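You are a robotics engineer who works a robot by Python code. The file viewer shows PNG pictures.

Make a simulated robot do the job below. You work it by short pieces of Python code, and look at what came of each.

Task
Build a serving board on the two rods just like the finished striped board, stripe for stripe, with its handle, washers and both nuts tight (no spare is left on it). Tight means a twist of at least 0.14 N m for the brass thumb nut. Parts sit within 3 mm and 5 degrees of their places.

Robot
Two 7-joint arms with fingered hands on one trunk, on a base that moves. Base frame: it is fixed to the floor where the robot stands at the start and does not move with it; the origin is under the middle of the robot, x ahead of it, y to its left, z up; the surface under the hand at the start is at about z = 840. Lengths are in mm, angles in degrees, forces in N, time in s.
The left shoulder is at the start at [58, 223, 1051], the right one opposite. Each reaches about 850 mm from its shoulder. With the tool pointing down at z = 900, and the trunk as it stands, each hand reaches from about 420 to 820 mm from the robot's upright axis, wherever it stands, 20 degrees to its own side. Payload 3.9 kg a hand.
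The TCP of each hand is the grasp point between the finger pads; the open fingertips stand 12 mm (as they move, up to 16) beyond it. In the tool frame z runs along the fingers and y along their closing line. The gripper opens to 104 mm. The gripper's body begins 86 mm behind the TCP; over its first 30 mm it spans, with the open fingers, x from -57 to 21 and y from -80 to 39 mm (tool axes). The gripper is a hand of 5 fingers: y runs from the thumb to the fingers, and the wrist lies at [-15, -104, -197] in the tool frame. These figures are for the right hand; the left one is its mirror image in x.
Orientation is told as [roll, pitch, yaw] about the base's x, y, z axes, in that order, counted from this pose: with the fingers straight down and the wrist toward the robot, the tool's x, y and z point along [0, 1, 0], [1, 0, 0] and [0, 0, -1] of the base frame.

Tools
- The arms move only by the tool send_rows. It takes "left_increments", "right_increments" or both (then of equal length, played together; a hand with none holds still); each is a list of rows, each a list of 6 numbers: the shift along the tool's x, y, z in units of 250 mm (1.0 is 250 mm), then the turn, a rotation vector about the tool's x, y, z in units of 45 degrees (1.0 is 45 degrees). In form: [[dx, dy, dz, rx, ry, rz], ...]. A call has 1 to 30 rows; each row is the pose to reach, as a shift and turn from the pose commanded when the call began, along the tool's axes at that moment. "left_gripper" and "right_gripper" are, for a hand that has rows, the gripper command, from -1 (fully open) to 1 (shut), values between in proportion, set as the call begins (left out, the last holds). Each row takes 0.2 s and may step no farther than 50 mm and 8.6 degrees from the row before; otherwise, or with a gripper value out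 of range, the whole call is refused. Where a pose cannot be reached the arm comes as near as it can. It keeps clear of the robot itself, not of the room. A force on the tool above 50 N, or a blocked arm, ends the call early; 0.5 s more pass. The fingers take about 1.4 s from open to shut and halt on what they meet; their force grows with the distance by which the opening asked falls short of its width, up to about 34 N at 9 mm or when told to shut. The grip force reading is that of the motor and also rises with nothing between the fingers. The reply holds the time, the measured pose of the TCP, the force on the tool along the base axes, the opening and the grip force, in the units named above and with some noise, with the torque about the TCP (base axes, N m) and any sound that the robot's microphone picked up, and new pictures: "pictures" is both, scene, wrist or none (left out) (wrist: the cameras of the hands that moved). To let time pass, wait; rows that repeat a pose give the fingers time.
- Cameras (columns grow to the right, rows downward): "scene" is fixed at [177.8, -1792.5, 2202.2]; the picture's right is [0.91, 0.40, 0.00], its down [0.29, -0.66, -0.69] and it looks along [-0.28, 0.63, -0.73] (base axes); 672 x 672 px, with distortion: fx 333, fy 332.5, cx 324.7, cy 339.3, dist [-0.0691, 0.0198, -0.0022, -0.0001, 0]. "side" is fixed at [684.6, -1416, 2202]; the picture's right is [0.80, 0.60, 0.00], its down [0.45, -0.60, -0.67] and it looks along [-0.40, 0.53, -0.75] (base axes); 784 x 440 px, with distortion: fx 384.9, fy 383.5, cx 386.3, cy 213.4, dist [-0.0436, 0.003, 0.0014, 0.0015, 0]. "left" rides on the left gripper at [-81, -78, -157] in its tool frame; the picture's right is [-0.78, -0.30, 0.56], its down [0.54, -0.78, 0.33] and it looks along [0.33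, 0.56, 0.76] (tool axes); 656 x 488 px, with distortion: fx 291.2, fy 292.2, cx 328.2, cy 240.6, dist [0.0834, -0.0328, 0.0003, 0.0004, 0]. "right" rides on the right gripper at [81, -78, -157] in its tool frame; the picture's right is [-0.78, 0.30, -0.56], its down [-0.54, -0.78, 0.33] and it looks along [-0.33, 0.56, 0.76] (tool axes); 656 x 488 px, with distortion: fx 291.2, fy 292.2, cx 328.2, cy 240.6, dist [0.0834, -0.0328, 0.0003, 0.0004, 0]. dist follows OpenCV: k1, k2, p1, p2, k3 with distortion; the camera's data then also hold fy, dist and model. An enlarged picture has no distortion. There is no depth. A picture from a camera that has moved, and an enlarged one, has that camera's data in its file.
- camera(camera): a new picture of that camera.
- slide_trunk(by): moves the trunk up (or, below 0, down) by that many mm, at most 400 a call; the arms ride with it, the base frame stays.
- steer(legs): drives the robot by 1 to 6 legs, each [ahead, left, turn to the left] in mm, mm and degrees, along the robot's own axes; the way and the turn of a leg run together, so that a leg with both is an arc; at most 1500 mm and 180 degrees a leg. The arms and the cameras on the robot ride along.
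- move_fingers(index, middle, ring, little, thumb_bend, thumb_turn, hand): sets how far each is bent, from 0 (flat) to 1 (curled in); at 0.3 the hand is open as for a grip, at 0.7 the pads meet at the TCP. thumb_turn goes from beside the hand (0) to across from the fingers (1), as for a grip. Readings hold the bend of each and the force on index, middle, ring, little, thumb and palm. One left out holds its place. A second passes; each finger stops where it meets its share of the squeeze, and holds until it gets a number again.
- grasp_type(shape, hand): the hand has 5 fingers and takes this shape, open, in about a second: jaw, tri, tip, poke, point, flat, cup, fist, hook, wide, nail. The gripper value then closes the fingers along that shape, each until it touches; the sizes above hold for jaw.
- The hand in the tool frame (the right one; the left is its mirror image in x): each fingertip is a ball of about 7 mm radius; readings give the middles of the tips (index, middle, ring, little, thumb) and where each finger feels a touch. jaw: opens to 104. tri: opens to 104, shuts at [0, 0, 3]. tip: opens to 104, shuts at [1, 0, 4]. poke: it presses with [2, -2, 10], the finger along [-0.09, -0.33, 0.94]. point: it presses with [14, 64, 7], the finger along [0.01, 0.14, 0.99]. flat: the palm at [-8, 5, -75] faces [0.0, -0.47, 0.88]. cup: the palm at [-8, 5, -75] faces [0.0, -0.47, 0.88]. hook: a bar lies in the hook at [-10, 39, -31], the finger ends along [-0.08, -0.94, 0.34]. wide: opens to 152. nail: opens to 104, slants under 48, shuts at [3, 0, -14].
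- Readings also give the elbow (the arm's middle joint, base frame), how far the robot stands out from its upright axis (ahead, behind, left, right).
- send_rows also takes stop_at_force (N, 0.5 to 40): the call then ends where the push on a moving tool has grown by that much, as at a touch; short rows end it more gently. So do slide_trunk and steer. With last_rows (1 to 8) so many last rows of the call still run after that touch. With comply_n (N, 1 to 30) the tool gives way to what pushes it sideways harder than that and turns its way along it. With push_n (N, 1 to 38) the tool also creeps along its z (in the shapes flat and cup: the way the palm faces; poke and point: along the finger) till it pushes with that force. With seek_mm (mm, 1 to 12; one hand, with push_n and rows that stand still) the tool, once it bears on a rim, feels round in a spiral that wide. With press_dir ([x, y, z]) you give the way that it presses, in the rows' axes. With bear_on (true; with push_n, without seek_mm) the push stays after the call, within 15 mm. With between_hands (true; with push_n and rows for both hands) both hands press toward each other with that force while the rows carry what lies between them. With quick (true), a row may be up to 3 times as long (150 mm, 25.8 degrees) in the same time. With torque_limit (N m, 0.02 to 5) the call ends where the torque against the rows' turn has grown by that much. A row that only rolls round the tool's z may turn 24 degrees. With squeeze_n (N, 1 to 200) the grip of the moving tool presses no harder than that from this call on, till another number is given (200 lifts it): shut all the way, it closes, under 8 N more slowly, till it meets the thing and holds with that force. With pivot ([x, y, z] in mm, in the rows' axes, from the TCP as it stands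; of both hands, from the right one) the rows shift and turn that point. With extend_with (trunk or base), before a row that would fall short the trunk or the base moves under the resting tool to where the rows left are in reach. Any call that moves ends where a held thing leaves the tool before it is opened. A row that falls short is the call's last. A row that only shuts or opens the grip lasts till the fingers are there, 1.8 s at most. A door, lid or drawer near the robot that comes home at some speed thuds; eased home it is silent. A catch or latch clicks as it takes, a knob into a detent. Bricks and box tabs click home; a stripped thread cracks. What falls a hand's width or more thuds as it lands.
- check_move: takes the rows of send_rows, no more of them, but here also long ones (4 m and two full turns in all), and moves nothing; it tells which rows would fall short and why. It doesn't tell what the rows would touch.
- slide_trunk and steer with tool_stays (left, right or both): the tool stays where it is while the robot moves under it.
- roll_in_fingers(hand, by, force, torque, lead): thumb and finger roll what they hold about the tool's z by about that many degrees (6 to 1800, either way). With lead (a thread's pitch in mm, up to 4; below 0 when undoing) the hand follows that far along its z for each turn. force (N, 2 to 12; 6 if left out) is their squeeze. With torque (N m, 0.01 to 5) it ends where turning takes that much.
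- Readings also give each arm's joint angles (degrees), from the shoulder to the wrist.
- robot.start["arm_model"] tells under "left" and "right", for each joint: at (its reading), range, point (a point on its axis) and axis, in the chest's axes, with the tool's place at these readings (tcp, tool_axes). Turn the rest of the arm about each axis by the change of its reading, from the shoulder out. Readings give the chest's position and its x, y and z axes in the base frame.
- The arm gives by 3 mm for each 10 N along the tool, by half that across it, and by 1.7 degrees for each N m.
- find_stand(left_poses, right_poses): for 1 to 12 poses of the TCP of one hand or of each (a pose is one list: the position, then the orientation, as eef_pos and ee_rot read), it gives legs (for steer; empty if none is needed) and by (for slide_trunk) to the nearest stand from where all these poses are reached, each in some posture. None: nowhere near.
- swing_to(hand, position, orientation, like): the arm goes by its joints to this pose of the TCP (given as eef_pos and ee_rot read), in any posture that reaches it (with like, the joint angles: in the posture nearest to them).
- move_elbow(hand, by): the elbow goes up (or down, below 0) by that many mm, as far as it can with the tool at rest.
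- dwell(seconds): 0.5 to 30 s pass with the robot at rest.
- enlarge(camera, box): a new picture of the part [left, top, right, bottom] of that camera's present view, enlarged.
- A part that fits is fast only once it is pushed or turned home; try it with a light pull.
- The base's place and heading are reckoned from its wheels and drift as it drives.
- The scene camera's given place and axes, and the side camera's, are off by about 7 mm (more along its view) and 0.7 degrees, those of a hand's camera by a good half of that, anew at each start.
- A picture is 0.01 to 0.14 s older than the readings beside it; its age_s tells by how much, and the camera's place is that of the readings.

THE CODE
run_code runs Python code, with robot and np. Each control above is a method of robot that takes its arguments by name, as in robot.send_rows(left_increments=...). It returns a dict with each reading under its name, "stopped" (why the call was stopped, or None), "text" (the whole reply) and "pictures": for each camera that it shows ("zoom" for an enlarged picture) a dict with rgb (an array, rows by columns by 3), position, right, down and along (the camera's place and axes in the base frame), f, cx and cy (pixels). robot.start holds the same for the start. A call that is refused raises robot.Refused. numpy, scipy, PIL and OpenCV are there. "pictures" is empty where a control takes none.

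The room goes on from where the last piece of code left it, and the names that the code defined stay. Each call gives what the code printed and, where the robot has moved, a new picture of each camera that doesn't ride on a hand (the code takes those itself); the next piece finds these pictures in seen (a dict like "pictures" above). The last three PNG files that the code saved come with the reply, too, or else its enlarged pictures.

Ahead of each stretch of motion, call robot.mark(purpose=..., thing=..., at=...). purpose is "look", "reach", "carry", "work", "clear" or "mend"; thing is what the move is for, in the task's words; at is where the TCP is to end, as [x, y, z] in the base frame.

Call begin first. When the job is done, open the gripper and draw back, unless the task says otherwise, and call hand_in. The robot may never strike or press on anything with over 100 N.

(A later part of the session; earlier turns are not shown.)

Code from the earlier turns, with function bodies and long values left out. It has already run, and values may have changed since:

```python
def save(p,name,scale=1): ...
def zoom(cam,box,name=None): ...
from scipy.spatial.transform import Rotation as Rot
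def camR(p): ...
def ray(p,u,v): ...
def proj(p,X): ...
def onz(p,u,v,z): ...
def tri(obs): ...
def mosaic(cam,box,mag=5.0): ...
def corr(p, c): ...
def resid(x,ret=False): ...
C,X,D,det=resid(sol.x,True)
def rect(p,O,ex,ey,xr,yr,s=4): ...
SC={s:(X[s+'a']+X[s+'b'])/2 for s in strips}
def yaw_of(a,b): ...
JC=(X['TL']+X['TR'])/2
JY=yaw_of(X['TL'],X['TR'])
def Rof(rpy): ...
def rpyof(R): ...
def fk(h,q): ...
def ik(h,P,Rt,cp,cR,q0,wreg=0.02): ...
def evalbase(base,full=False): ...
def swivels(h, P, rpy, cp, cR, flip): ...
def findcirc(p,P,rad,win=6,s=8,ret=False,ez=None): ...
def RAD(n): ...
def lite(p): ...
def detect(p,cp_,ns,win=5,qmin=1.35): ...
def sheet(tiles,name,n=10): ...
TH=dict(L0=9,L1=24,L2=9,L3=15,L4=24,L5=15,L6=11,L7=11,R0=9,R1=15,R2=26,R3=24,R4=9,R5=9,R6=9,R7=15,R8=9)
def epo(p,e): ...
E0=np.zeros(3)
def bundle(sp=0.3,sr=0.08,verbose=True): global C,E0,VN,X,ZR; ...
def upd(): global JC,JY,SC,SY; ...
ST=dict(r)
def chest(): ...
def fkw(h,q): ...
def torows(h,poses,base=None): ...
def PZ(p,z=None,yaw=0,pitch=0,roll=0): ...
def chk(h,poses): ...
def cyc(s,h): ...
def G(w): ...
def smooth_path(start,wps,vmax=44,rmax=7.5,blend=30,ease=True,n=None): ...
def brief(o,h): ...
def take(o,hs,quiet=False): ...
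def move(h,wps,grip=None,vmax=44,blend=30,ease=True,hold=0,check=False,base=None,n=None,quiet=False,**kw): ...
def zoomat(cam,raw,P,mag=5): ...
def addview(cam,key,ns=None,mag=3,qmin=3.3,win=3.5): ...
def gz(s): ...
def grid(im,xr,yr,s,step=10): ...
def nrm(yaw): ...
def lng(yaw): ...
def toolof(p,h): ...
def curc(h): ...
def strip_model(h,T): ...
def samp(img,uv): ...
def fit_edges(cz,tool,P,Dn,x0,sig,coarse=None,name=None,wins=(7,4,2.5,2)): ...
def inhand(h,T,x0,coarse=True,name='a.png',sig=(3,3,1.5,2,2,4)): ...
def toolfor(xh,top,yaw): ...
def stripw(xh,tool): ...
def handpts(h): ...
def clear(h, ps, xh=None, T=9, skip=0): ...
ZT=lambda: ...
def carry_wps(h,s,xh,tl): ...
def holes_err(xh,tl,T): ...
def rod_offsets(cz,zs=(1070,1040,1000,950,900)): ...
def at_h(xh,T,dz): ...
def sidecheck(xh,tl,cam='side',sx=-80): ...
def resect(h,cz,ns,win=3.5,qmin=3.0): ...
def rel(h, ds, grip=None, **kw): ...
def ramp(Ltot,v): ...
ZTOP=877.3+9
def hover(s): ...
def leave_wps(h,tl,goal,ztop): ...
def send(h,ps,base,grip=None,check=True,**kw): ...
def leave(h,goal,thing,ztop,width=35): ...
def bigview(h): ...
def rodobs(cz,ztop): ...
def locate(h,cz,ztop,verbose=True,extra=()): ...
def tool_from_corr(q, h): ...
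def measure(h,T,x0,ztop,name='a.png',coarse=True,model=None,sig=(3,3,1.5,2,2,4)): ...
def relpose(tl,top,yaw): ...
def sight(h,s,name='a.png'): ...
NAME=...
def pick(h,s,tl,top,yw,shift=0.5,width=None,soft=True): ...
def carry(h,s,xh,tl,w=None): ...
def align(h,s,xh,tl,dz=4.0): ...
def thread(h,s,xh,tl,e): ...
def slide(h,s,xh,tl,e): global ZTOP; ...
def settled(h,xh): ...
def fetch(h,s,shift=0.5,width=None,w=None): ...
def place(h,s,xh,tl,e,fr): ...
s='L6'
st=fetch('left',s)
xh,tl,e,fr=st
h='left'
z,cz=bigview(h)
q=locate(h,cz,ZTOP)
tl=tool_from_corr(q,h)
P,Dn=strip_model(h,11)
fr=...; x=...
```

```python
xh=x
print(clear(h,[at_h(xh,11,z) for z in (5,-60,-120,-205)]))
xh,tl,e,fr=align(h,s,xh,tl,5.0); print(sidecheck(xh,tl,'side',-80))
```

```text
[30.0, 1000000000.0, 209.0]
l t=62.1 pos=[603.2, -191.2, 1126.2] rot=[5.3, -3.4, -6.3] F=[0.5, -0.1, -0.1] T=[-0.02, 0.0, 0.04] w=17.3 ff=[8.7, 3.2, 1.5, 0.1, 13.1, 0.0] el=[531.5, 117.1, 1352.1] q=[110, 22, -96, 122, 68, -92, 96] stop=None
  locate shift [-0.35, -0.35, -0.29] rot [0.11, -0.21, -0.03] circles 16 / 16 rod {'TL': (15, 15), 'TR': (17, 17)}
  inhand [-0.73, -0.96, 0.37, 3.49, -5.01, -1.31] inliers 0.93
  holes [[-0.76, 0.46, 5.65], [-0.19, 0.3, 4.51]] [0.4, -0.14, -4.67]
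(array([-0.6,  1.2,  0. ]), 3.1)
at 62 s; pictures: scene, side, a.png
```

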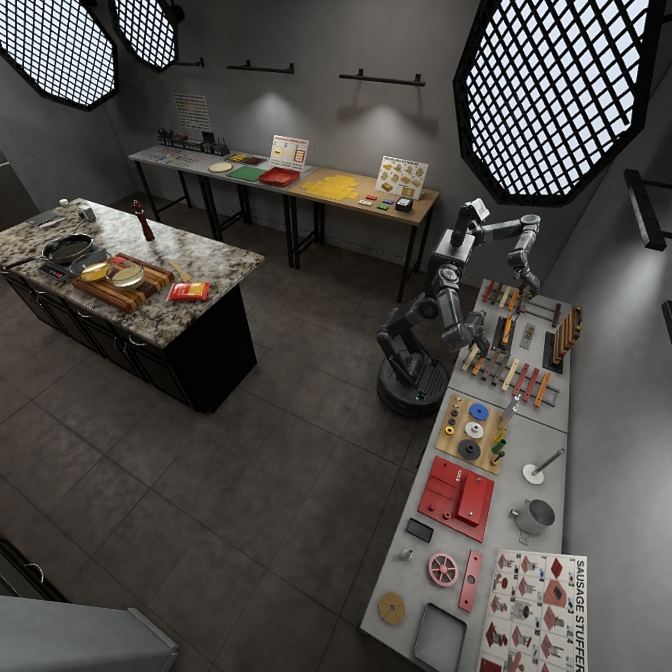

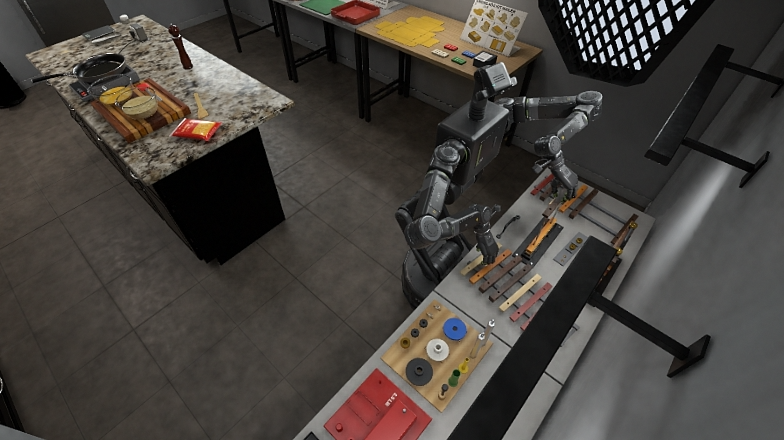

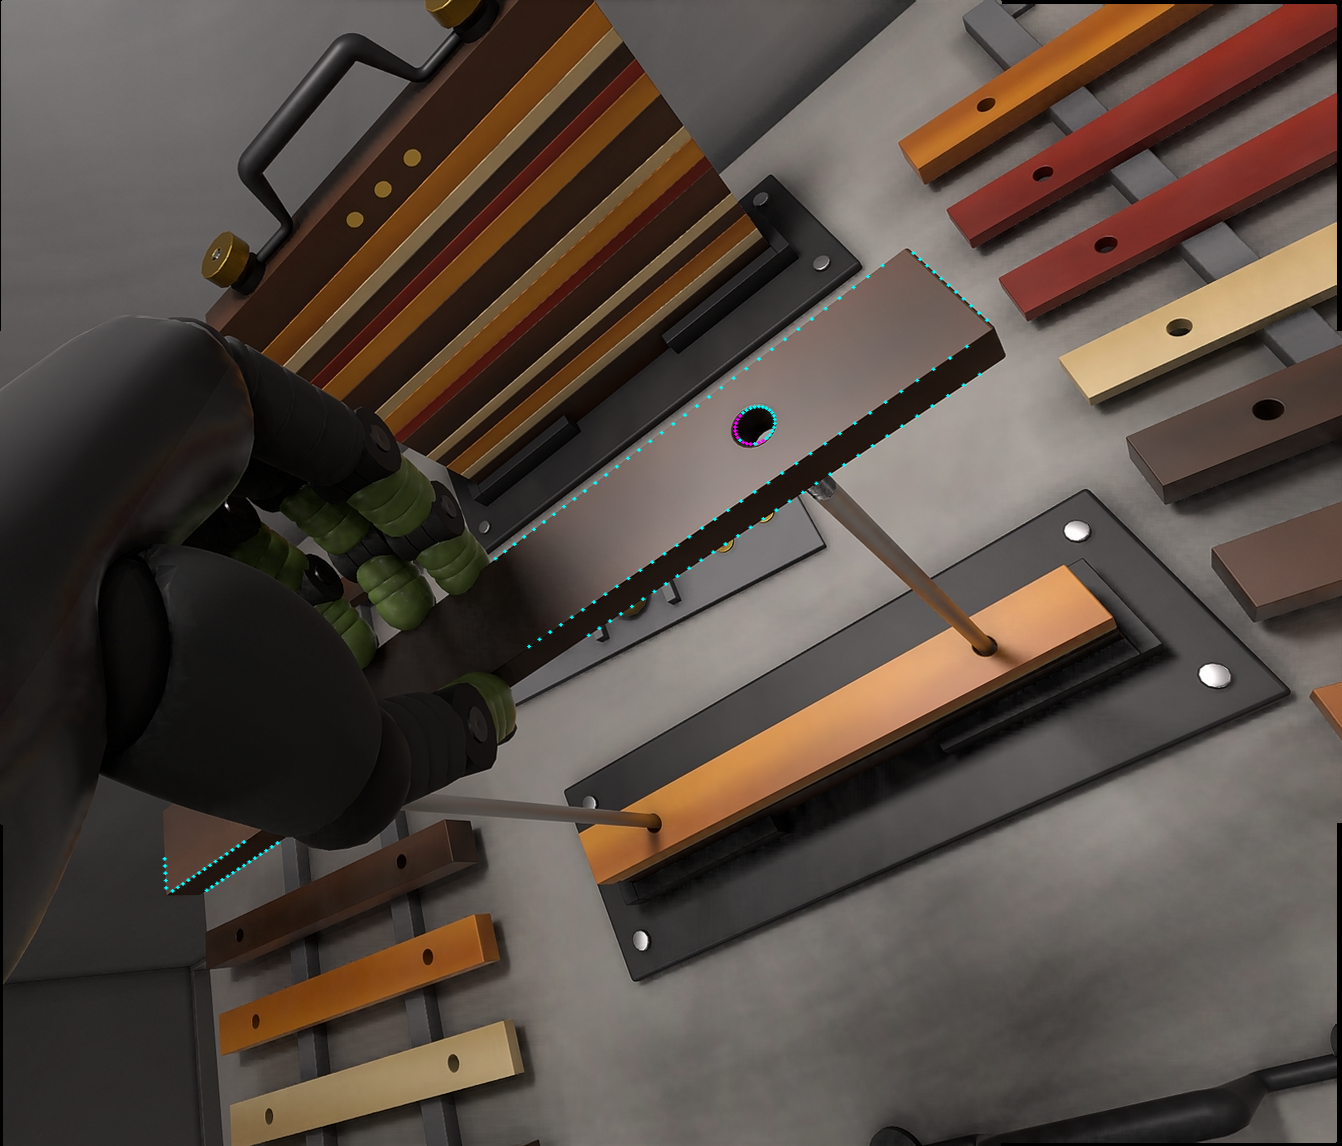

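```python
_sm=strip_model
def strip_model(h,T):
    P,Dn=_sm(h,T); sg=1 if h=='right' else -1; c=np.array([sg*80,0,0]); P[-30:]=c+(P[-30:]-c)*4.1/3.93; return P,Dn
xh[0]=-0.45
xh,tl,e=thread(h,s,xh,tl,e); slide(h,s,xh,tl,e)
o=leave('left',hover('L1'),'thin dark strip',ZTOP)
zoom('side',[490,190,590,280],'c.png');
```

```text
l t=63.7 pos=[604.6, -191.6, 1108.6] rot=[5.0, -3.4, -6.2] F=[-0.9, 1.0, -0.6] T=[0.02, -0.02, 0.01] w=16.8 ff=[9.0, 3.5, 1.1, 0.0, 13.5, 0.1] el=[536.1, 116.3, 1342.8] q=[108, 22, -97, 122, 65, -92, 98] stop=None
  locate shift [-0.23, -0.36, -1.31] rot [0.04, -0.16, 0.06] circles 13 / 14 rod {'TL': (14, 14), 'TR': (17, 17)}
  inhand [-0.72, -1.32, 0.36, 3.02, -5.04, -1.05] inliers 0.92
  holes [[0.6, -0.05, -12.14], [0.41, -0.21, -11.97]] [-0.07, -0.74, -4.94]
l t=65.7 pos=[602.9, -191.9, 937.5] rot=[5.3, -2.6, -6.2] F=[0.0, 0.2, 0.6] T=[-0.05, 0.04, 0.01] w=8.4 ff=[0.0, 0.0, 0.0, 0.1, 0.9, 1.5] el=[554.4, 93.1, 1239.4] q=[91, 18, -113, 119, 41, -85, 108] stop=stopped in row 8 (left hand): the held thing left the tool; the commanded pose is now the measured one
Traceback (most recent call last):
  File "code45", line 6, in <module>
    xh,tl,e=thread(h,s,xh,tl,e); slide(h,s,xh,tl,e)
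                                 ~~~~~^^^^^^^^^^^^^
  File "code41", line 17, in slide
    assert not o['stopped'] and abs(o[h+'_wrist_force'][2])<5
           ^^^^^^^^^^^^^^^^^^^^^^^^^^^^^^^^^^^^^^^^^^^^^^^^^^
AssertionError
at 66 s; pictures: scene, side, a.png
```

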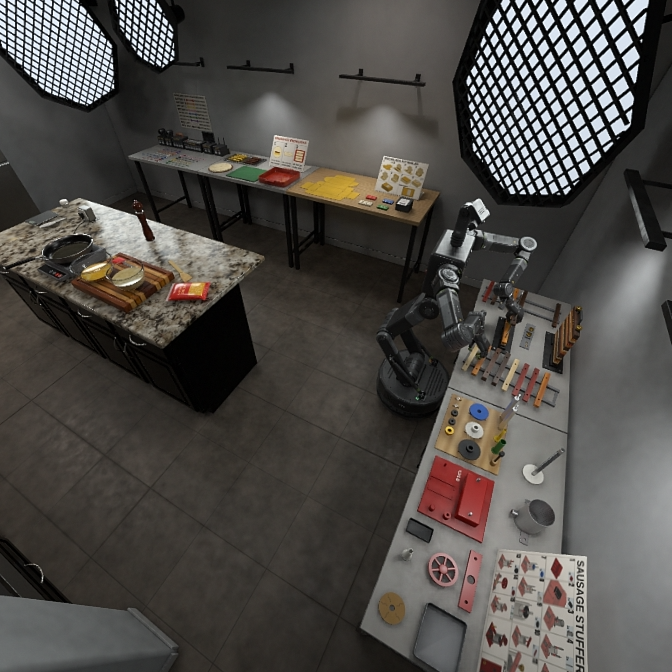

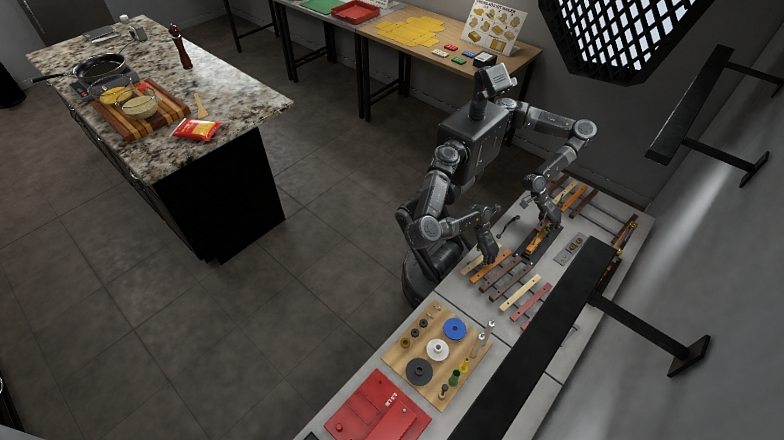

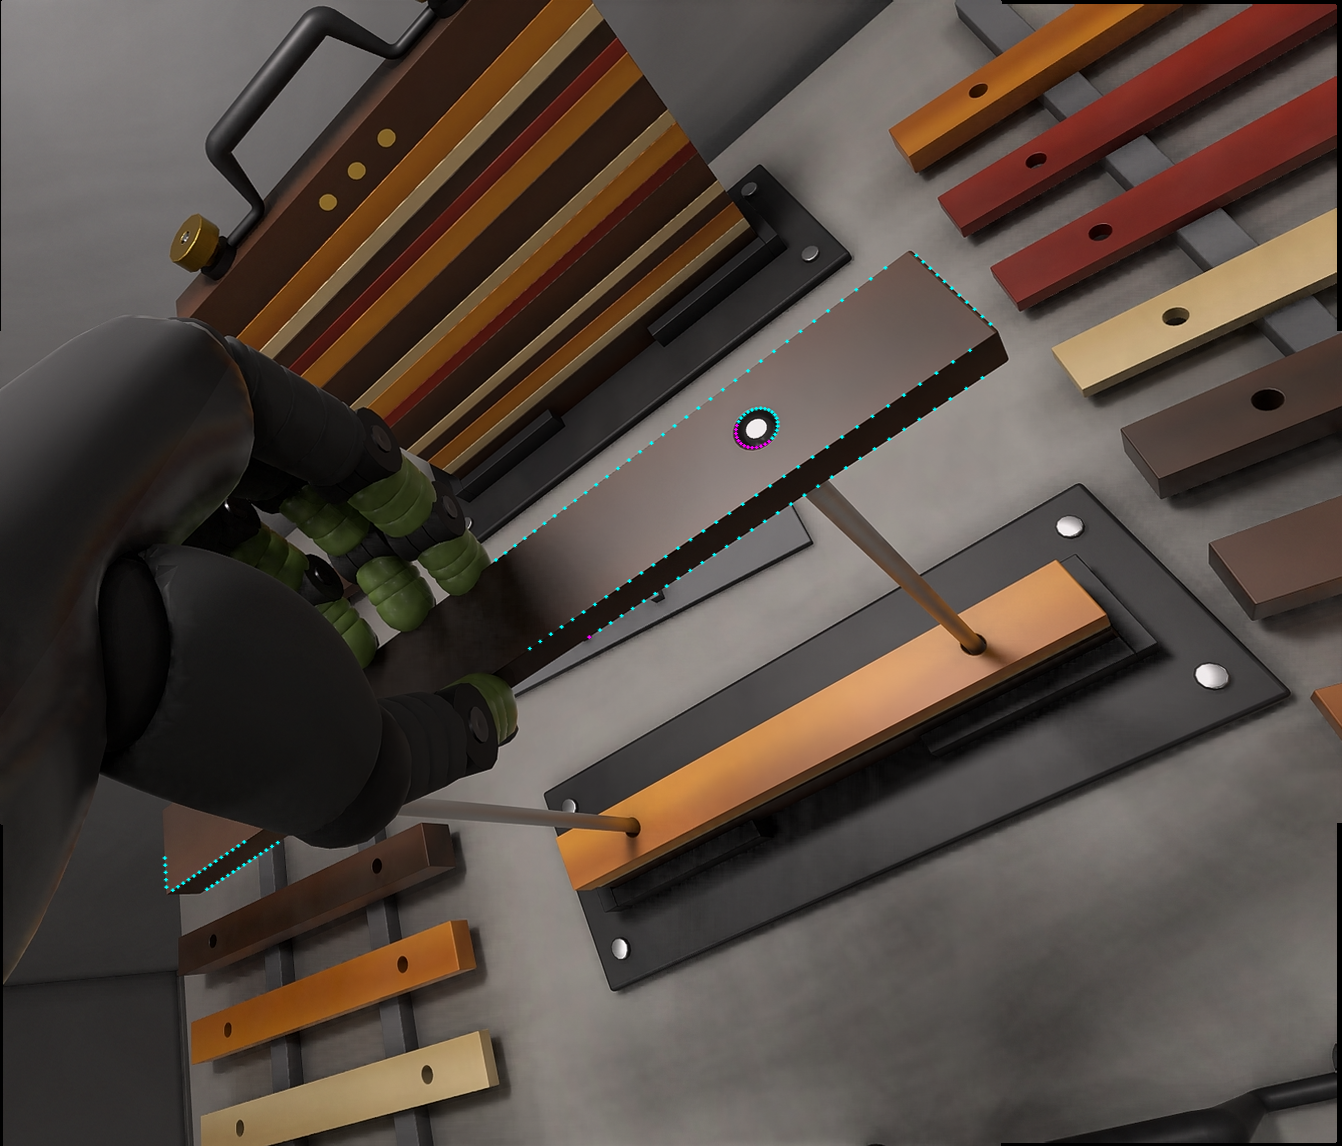

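```python
print(ST['text']); z,cz=bigview('left'); save(z,'a.png'); zoom('side',[510,190,580,270],'b.png'); zoom('scene',[480,290,540,365],'c.png');
```

```text
time: 65.7
left_eef_pos: [602.9, -191.9, 937.5]
left_ee_rot: [5.3, -2.6, -6.2]
left_wrist_force: [0.0, 0.2, 0.6]
left_torque: [-0.05, 0.04, 0.01]
left_gripper_width: 8.4
left_gripper_force: 15.5
left_shape: jaw
left_bend: [0.71, 0.7, 0.68, 0.69, 0.68, 1.0]
left_finger forces: [0.0, 0.0, 0.0, 0.1, 0.9, 1.5]
left_fingertips: [[-5.8, 5.7, 1.8], [11.3, 8.1, 1.9], [27.9, 11.1, -1.0], [42.5, 11.3, -12.0], [-1.5, -3.4, -0.7]]
left_touch: [-, -, -, -, [-8.6, -13.6, -77.2]]
left_joint angles: [90.6, 18.3, -113.1, 118.6, 41.0, -85.2, 107.9]
left_elbow: [554.4, 93.1, 1239.4]
right_eef_pos: [446.4, -441.2, 892.9]
right_ee_rot: [0.5, 12.8, -13.8]
right_wrist_force: [0.8, 0.3, -0.5]
right_torque: [-0.01, 0.01, 0.02]
right_gripper_width: 35.6
right_gripper_force: 0.0
right_shape: jaw
right_bend: [0.57, 0.56, 0.57, 0.56, 0.57, 1.0]
right_finger forces: [0.1, 0.0, 0.0, 0.0, 0.1, 0.0]
right_fingertips: [[6.4, 24.3, 4.4], [-10.9, 24.8, 3.9], [-27.0, 25.3, 0.2], [-43.5, 26.3, -11.3], [-0.5, -25.8, 3.4]]
right_joint angles: [78.0, 67.9, -114.8, 143.2, 31.9, -74.4, 97.5]
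right_elbow: [302.4, -716.8, 1204.3]
left joints allow a turn about the tool's z of: [70.0, -80.0]
trunk travel left (down, up): [-358.0, 34.0]
robot x, y, heading: [196.5, -187.3, -5.0]
stands out: [451.0, 328.0, 374.0, 587.0]
chest position: [171.6, -185.3, 1244.3]
chest axes: [[0.9962, -0.0868, -0.0057], [0.0868, 0.9962, 0.0012], [0.0055, -0.0017, 1.0]]
stopped in row 8 (left hand): the held thing left the tool; the commanded pose is now the measured one
at 66 s; pictures: a.png, b.png, c.png
```

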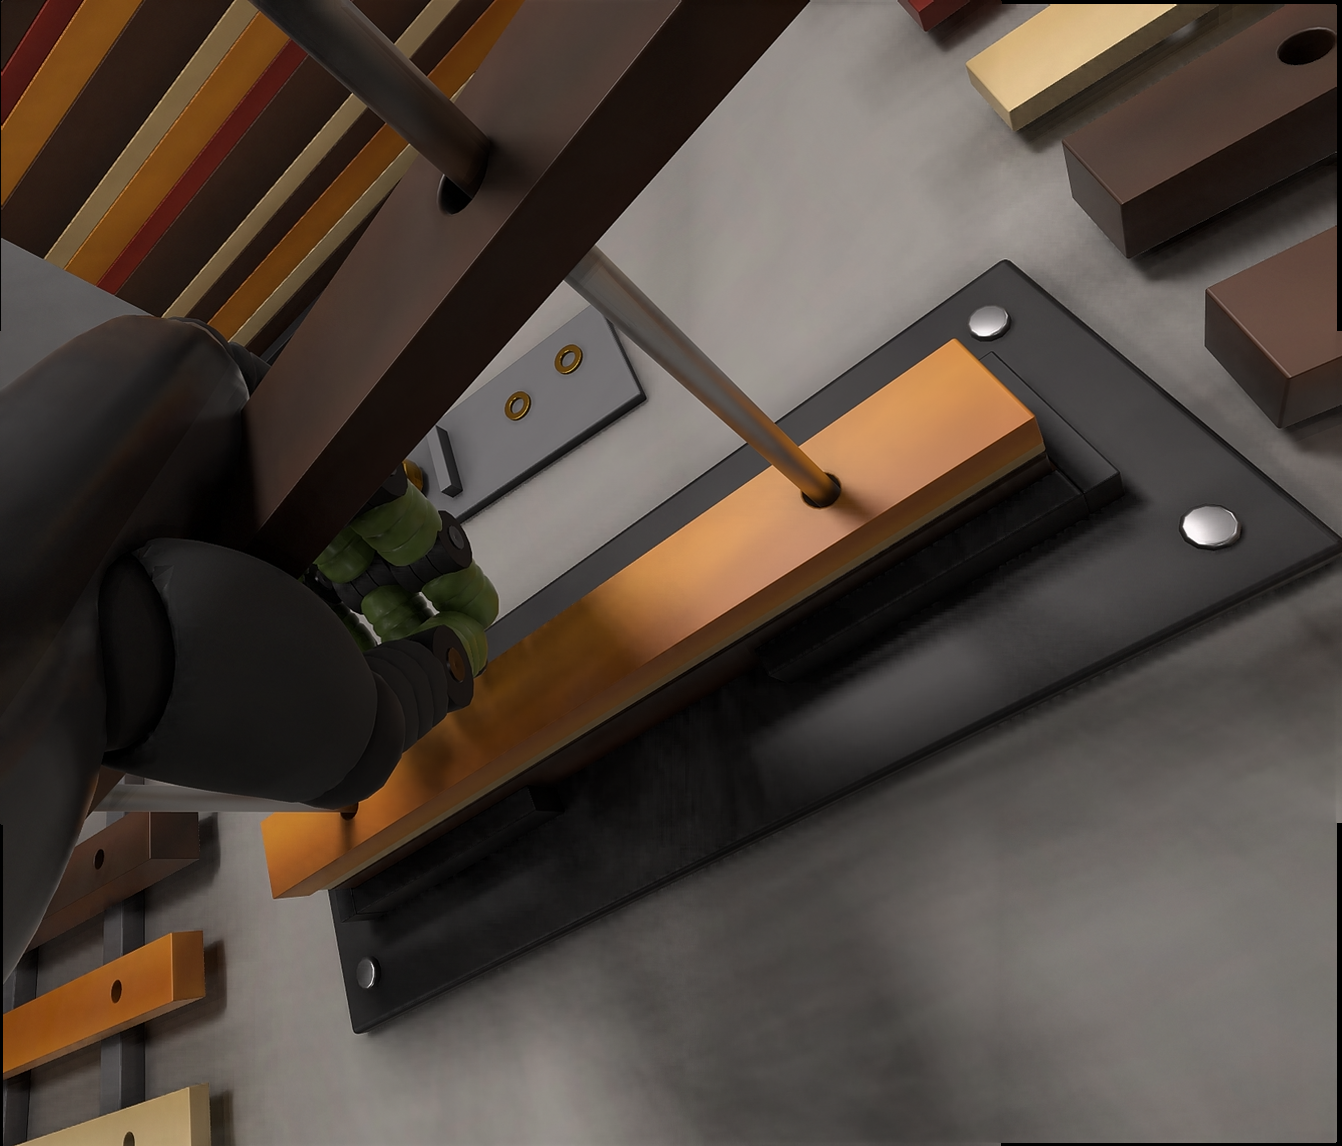

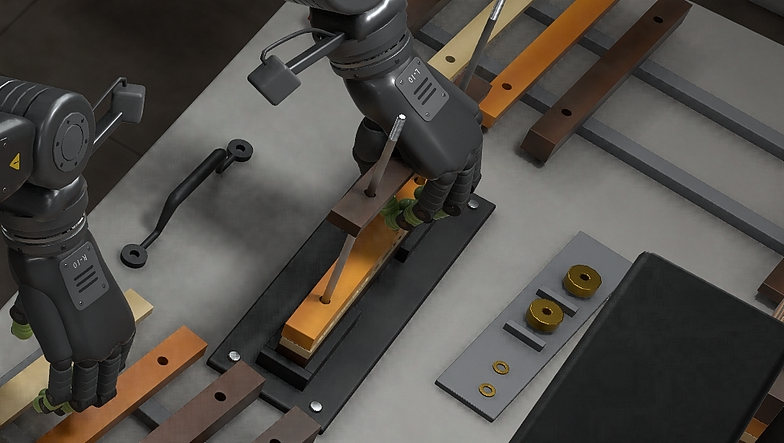

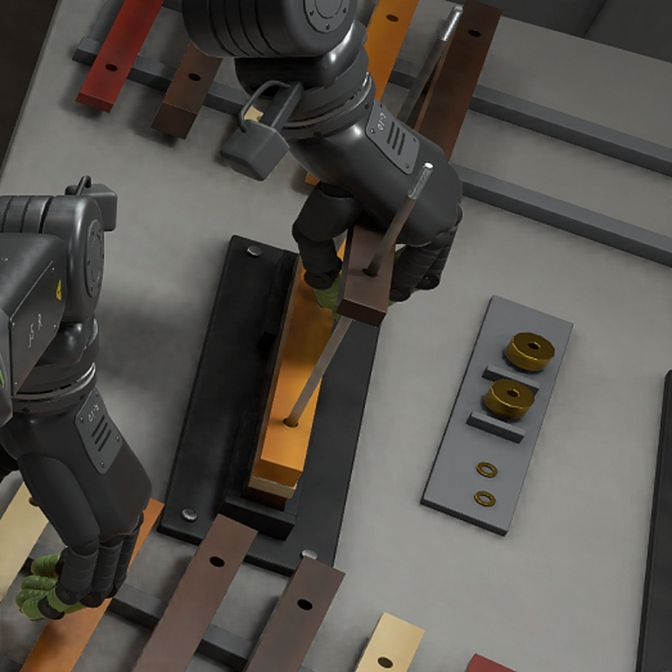

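```python
zd_=epo(corr(zoom('side',[510,190,580,270]),C['side']),E0); zs_=epo(corr(zoom('scene',[480,290,540,365]),C['scene']),E0)
q=locate('left',cz,ZTOP); tl=tool_from_corr(q,'left')
print('hole TR',tri([(zd_,370,194),(zs_,371,271),(q,470,178)]))
print('end corners',tri([(zd_,329,210),(zs_,339,300)]),tri([(zd_,361,226),(zs_,383,311)]))
def onplane(p,u,v,O,n):
    o,d=ray(p,u,v); return o+d*((np.array(O)-o)@n)/(d@n)
for uv in ((681,0),(470,262),(265,521)):
    Pp=onplane(q,*uv,JC-12*nrm(JY),nrm(JY)); print('near top edge',(Pp-JC)@lng(JY),Pp[2])
print(tl[0],rpyof(tl[1]))
raw=robot.camera(camera='left')['pictures']['left']; save(raw,'a.png',1.5)
rr=robot.camera(camera='right')['pictures']['right']; save(rr,'b.png',1.5)
```

```text
locate shift [2.14, -1.24, -1.43] rot [-0.28, -0.02, 0.11] circles 3 / 4 rod {'TL': (0, 6), 'TR': (13, 13)}
hole TR (array([ 590.1, -272.2, 1025.8]), [0.2, 1.3, 1.3])
end corners (array([ 573. , -309.2, 1030.4]), [0.2, 0.2]) (array([ 597. , -308.3, 1029.7]), [0.1, 0.1])
near top edge -105.34318304072198 1025.9436387187889
near top edge -73.79363539381019 1021.2509868069784
near top edge -26.554949976918166 1013.7409216517312
[ 604.3 -193.7  936.3] [ 5.5 -2.3 -6.1]
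at 66 s; pictures: a.png, b.png
```

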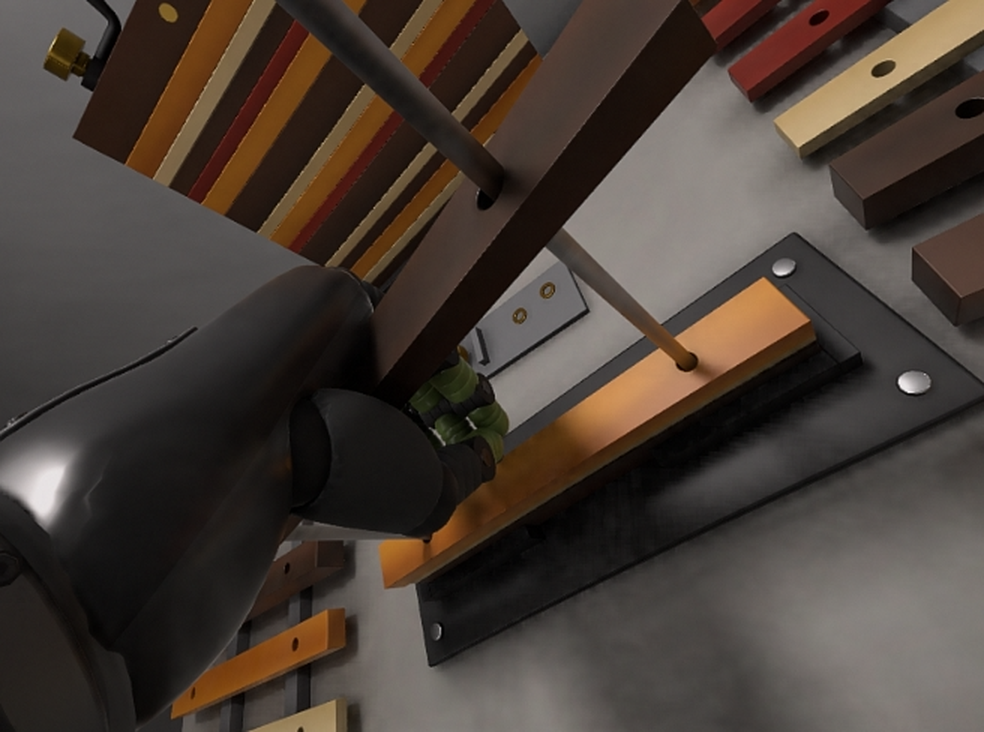

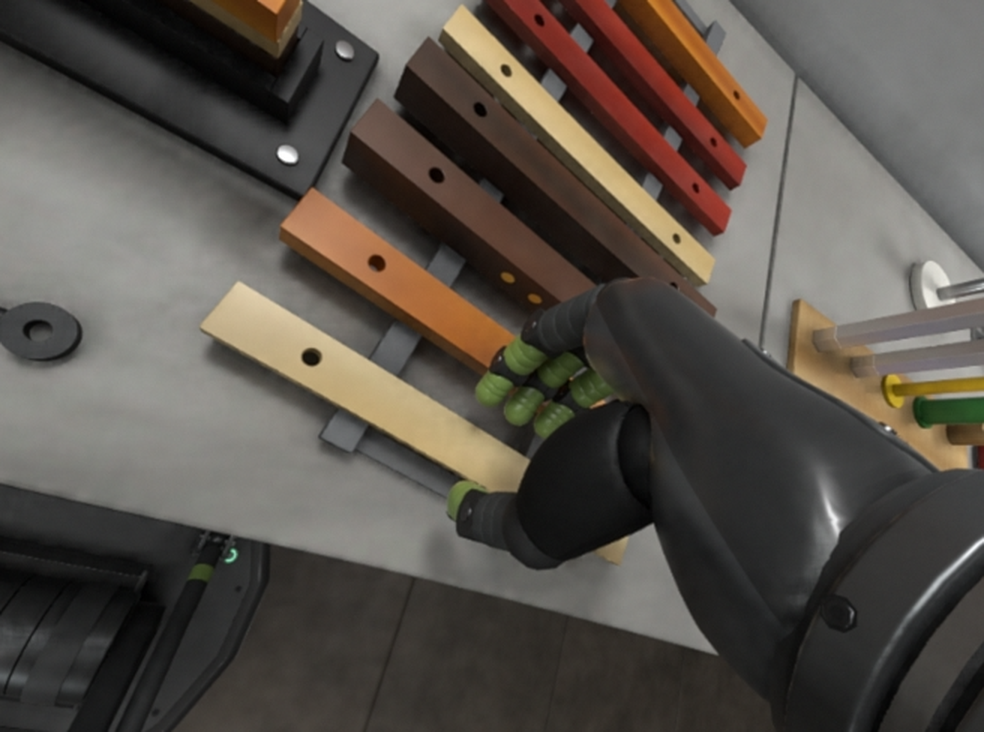

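```python
def rodtips(name=None):
    out={};tiles=[]
    for k in('TL','TR'):
        ob=[]
        for cam in('side','scene'):
            raw=epo(corr(robot.camera(camera=cam)['pictures'][cam],C[cam]),E0); z=epo(corr(zoomat(cam,raw,X[k],8),C[cam]),E0)
            Pn,qq,sc,v=findcirc(z,X[k],2.1,12,ret=True); tiles.append(v); print(k,cam,(Pn-X[k]).round(1),round(float(qq),1))
    if name: sheet(tiles,name,4)
rodtips('a.png')
zoom('scene',[490,330,520,360],'b.png'); zoom('side',[515,235,555,265],'c.png');
```

```text
TL side [-8.3  1.2  0. ] 3.8
TL scene [-7.6  1.5  0. ] 4.8
TR side [-8.3  0.8  0. ] 7.0
TR scene [-7.8  1.2  0. ] 6.6
at 66 s; pictures: a.png, b.png, c.png
```

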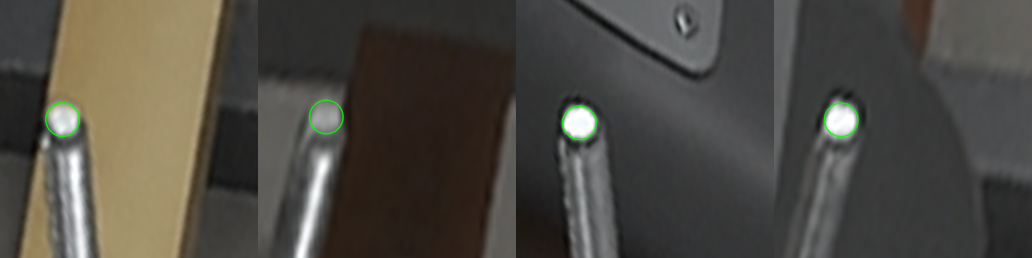

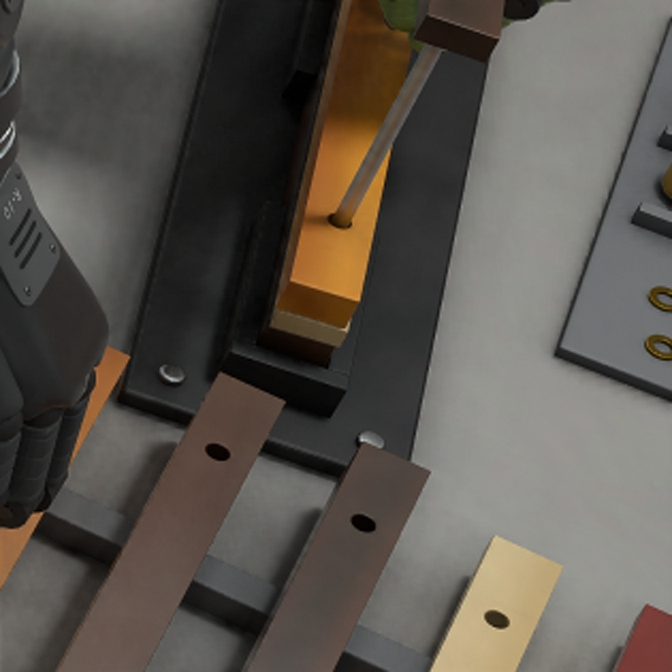

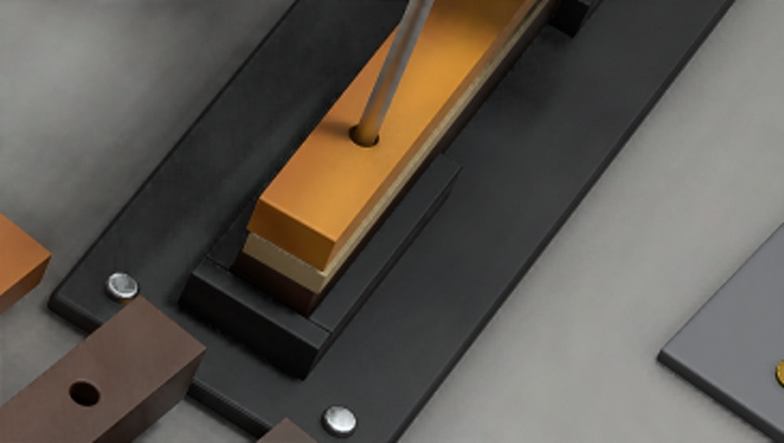

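```python
robot.mark(purpose='mend',thing='thin dark strip',at=[602.5,-194,982])
tgt=PZ([JC[0],JC[1],982],None,JY-1.5)
o=send('left',smooth_path(tl,[tgt],vmax=12),tl,grip=G(19),stop_at_force=6)
rodtips()
z,cz=bigview('left'); save(z,'a.png'); zd_=epo(corr(zoom('side',[510,190,580,270],'b.png'),C['side']),E0)
```

```text
l t=68.3 pos=[601.8, -192.3, 982.5] rot=[0.0, -0.5, -6.3] F=[0.0, -0.5, 0.8] T=[0.01, 0.03, 0.0] w=18.5 ff=[0.0, 0.1, 0.1, 0.3, 0.0, 0.0] el=[547.8, 120.6, 1264.0] q=[95, 24, -108, 123, 48, -82, 106] stop=None
TL side [-0.1  0.2  0. ] 3.8
TL scene [0.1 0.6 0. ] 4.0
TR side [ 0.  -0.1  0. ] 4.5
TR scene [0.2 0.4 0. ] 4.3
at 68 s; pictures: scene, side, a.png, b.png
```

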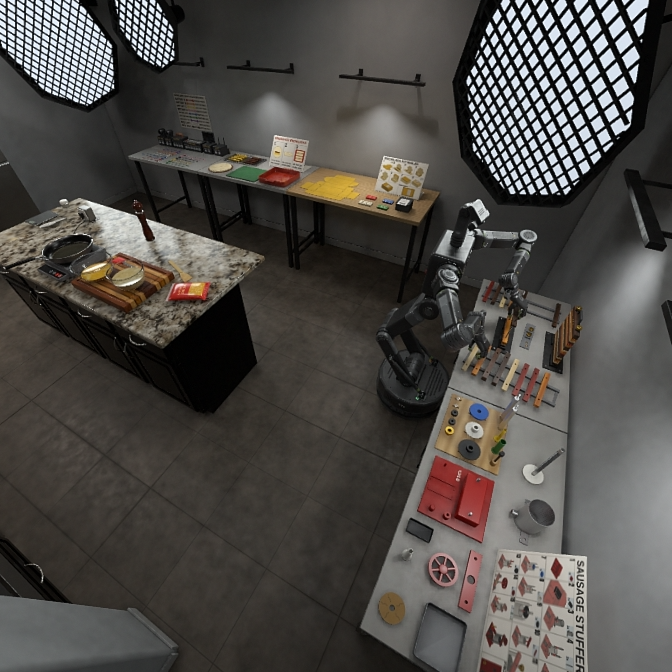

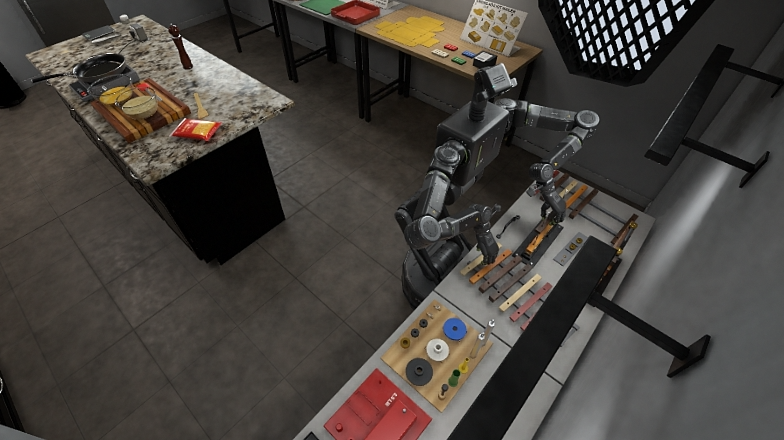

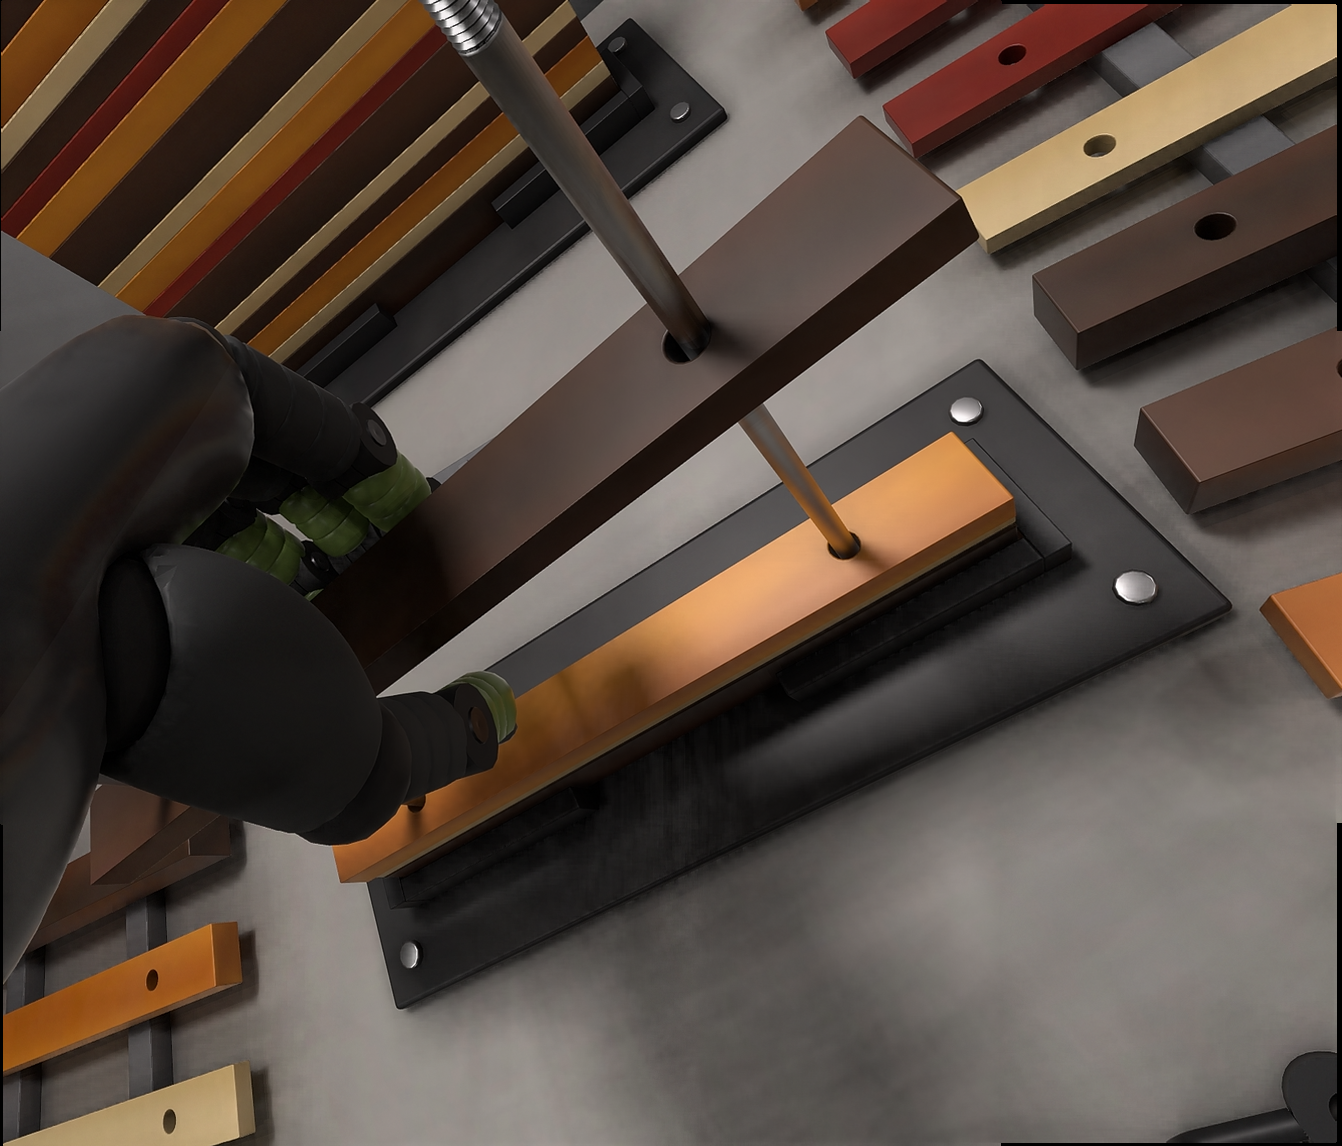

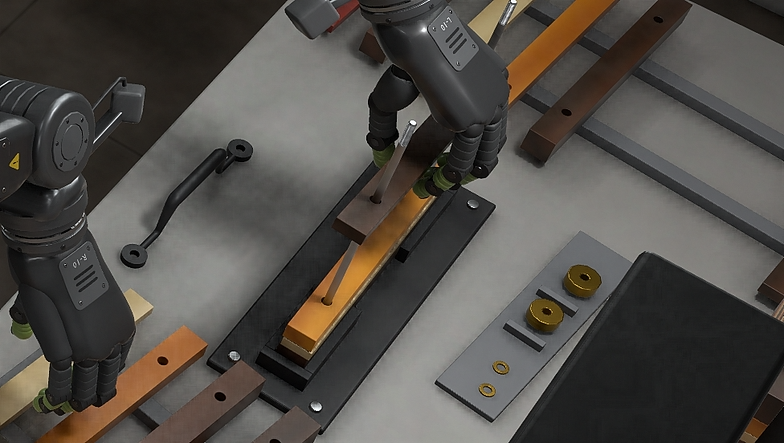

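```python
q=locate('left',cz,ZTOP); tl=tool_from_corr(q,'left')
pts=[onplane(q,*uv,JC-12*nrm(JY),nrm(JY)) for uv in ((961,197),(700,399),(450,600),(92,882))]
for Pp in pts: print((Pp-JC)@lng(JY),Pp[2])
sl=np.polyfit([(p_-JC)@lng(JY) for p_ in pts],[p_[2] for p_ in pts],1); print(sl,np.degrees(np.arctan(sl[0])))
Rs=Rof([np.degrees(np.arctan(sl[0])),0,JY]); x0=np.r_[tl[1].T@(np.array([JC[0],JC[1],sl[1]])-tl[0]),np.degrees(Rot.from_matrix(tl[1].T@Rs).as_rotvec())]
P,Dn=strip_model('left',11); x,fr=fit_edges(q,tl,P,Dn,x0,np.array([2,2,2,3,2,1.]),None,'a.png',wins=(9,7,5,4,2.5,2)); print(x,fr); print(holes_err(x,tl,11),stripw(x,tl)[0]); print(ST['left_fingertips'],ST.get('left_touch'))
```

```text
locate shift [0.08, -0.85, -0.36] rot [0.03, -0.04, 0.02] circles 7 / 7 rod {'TL': (0, 0), 'TR': (15, 15)}
-118.1805341919984 1027.2721337431756
-74.8497026104116 1022.9345905505722
-17.018210782300525 1015.0961857395257
114.4747906212568 999.3935311031425
[  -0.1 1013.3] -6.913906597520867
[ -0.7   2.3 -28.3   2.   -7.4  -1.2] 0.8901734104046243
(array([[   0.7,   -1.5, -119.3],
       [  -0.1,   -0.4,  -98.9]]), array([-7.4,  1.4, -5.4])) [ 602.8 -193.8 1011.4]
[[-5.9, 16.5, 4.2], [10.2, 16.8, 4.5], [28.1, 17.0, 1.2], [43.4, 19.5, -12.4], [-0.4, -16.3, 3.9]] [None, None, None, None, [-8.6, -13.6, -77.2]]
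at 68 s; pictures: a.png
```

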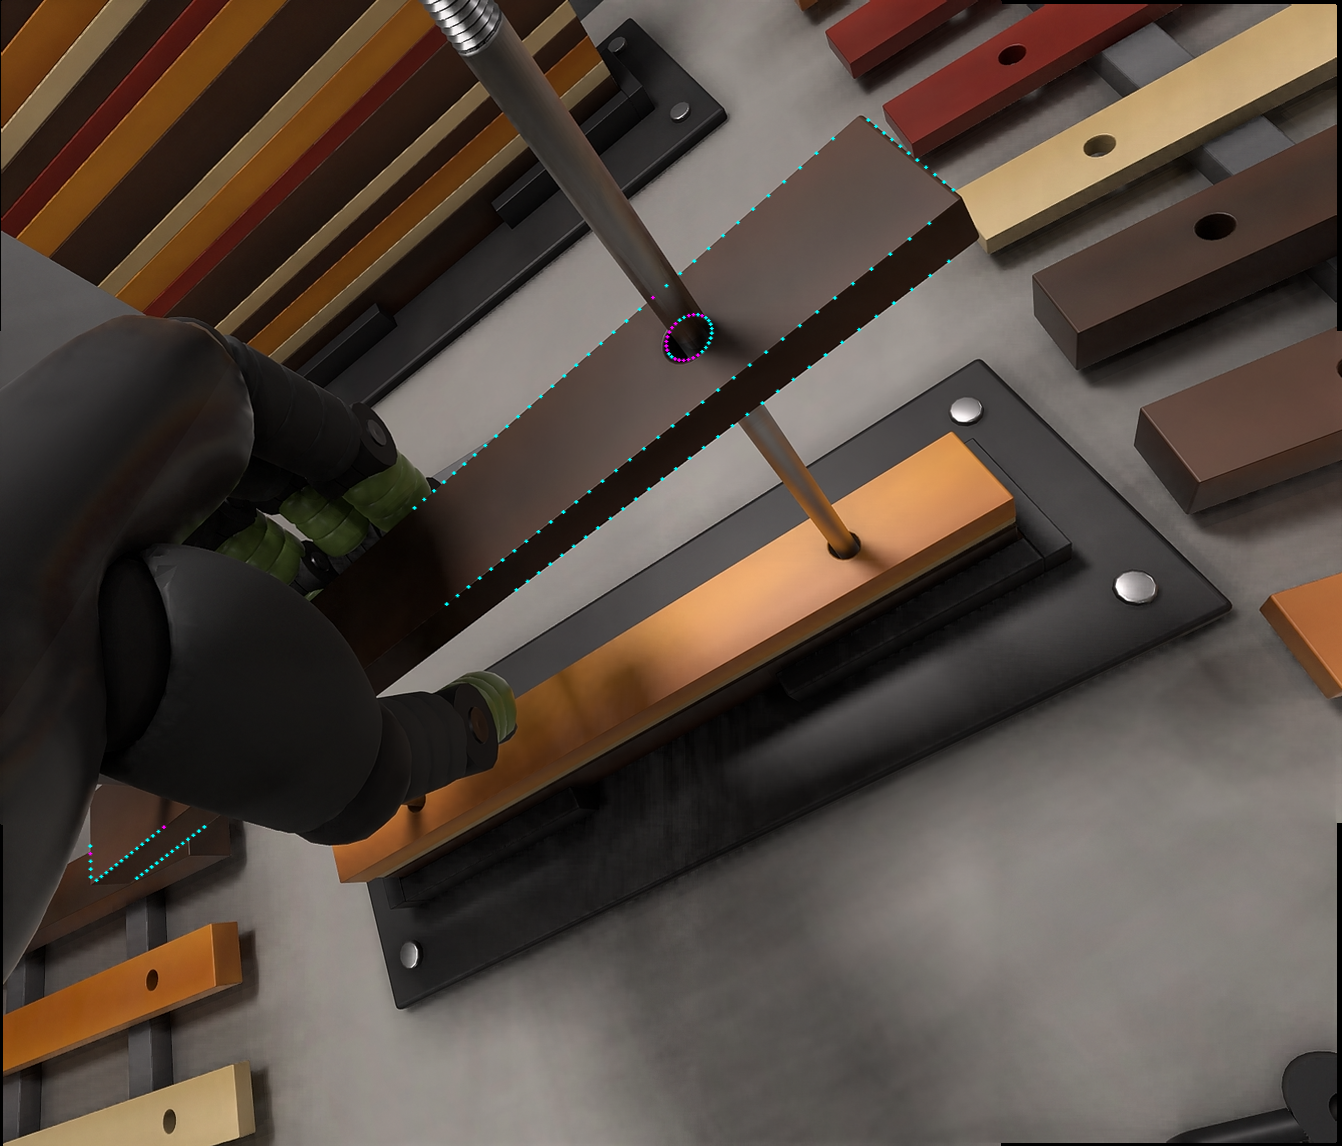

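```python
o_,Rs=stripw(x,tl)
robot.mark(purpose='mend',thing='thin dark strip',at=[603.5,-194,1007.5])
tgt=PZ(o_+nrm(JY)*1.0-[0,0,3.9],None,JY-2.0,roll=-4)
ps=smooth_path(tl,[tgt],vmax=12); print(clear('left',[tl]+ps))
o=send('left',[tl]+ps,tl,grip=G(33))
z,cz=bigview('left'); q=locate('left',cz,ZTOP); tl=tool_from_corr(q,'left')
x0=np.r_[tl[1].T@(o_-tl[0]),np.degrees(Rot.from_matrix(tl[1].T@Rs).as_rotvec())]
x,fr=fit_edges(q,tl,P,Dn,x0,np.array([2,2,2,3,2,1.]),None,'a.png',wins=(9,7,5,4,2.5,2)); print(x,fr); print(holes_err(x,tl,11))
```

```text
[27.0, 1000000000.0, 204.0]
l t=70.8 pos=[604.1, -195.2, 1006.7] rot=[-4.1, 0.2, -6.9] F=[-0.3, -0.5, -0.8] T=[0.01, -0.02, 0.02] w=31.4 ff=[0.1, 0.1, 0.0, 0.0, 0.1, 0.1] el=[540.5, 139.0, 1273.1] q=[98, 27, -105, 124, 51, -78, 104] stop=None
  locate shift [-0.32, -0.5, -0.24] rot [-0.01, -0.09, -0.08] circles 10 / 10 rod {'TL': (1, 1), 'TR': (14, 15)}
[ 1.5 -1.6 -4.4  1.5 -3.  -1.6] 0.8554913294797688
(array([[   0.8,   -1.4, -118.8],
       [  -0.2,   -0.3,  -99.1]]), array([-7.1,  1.7, -5.4]))
at 71 s; pictures: scene, side, a.png
```

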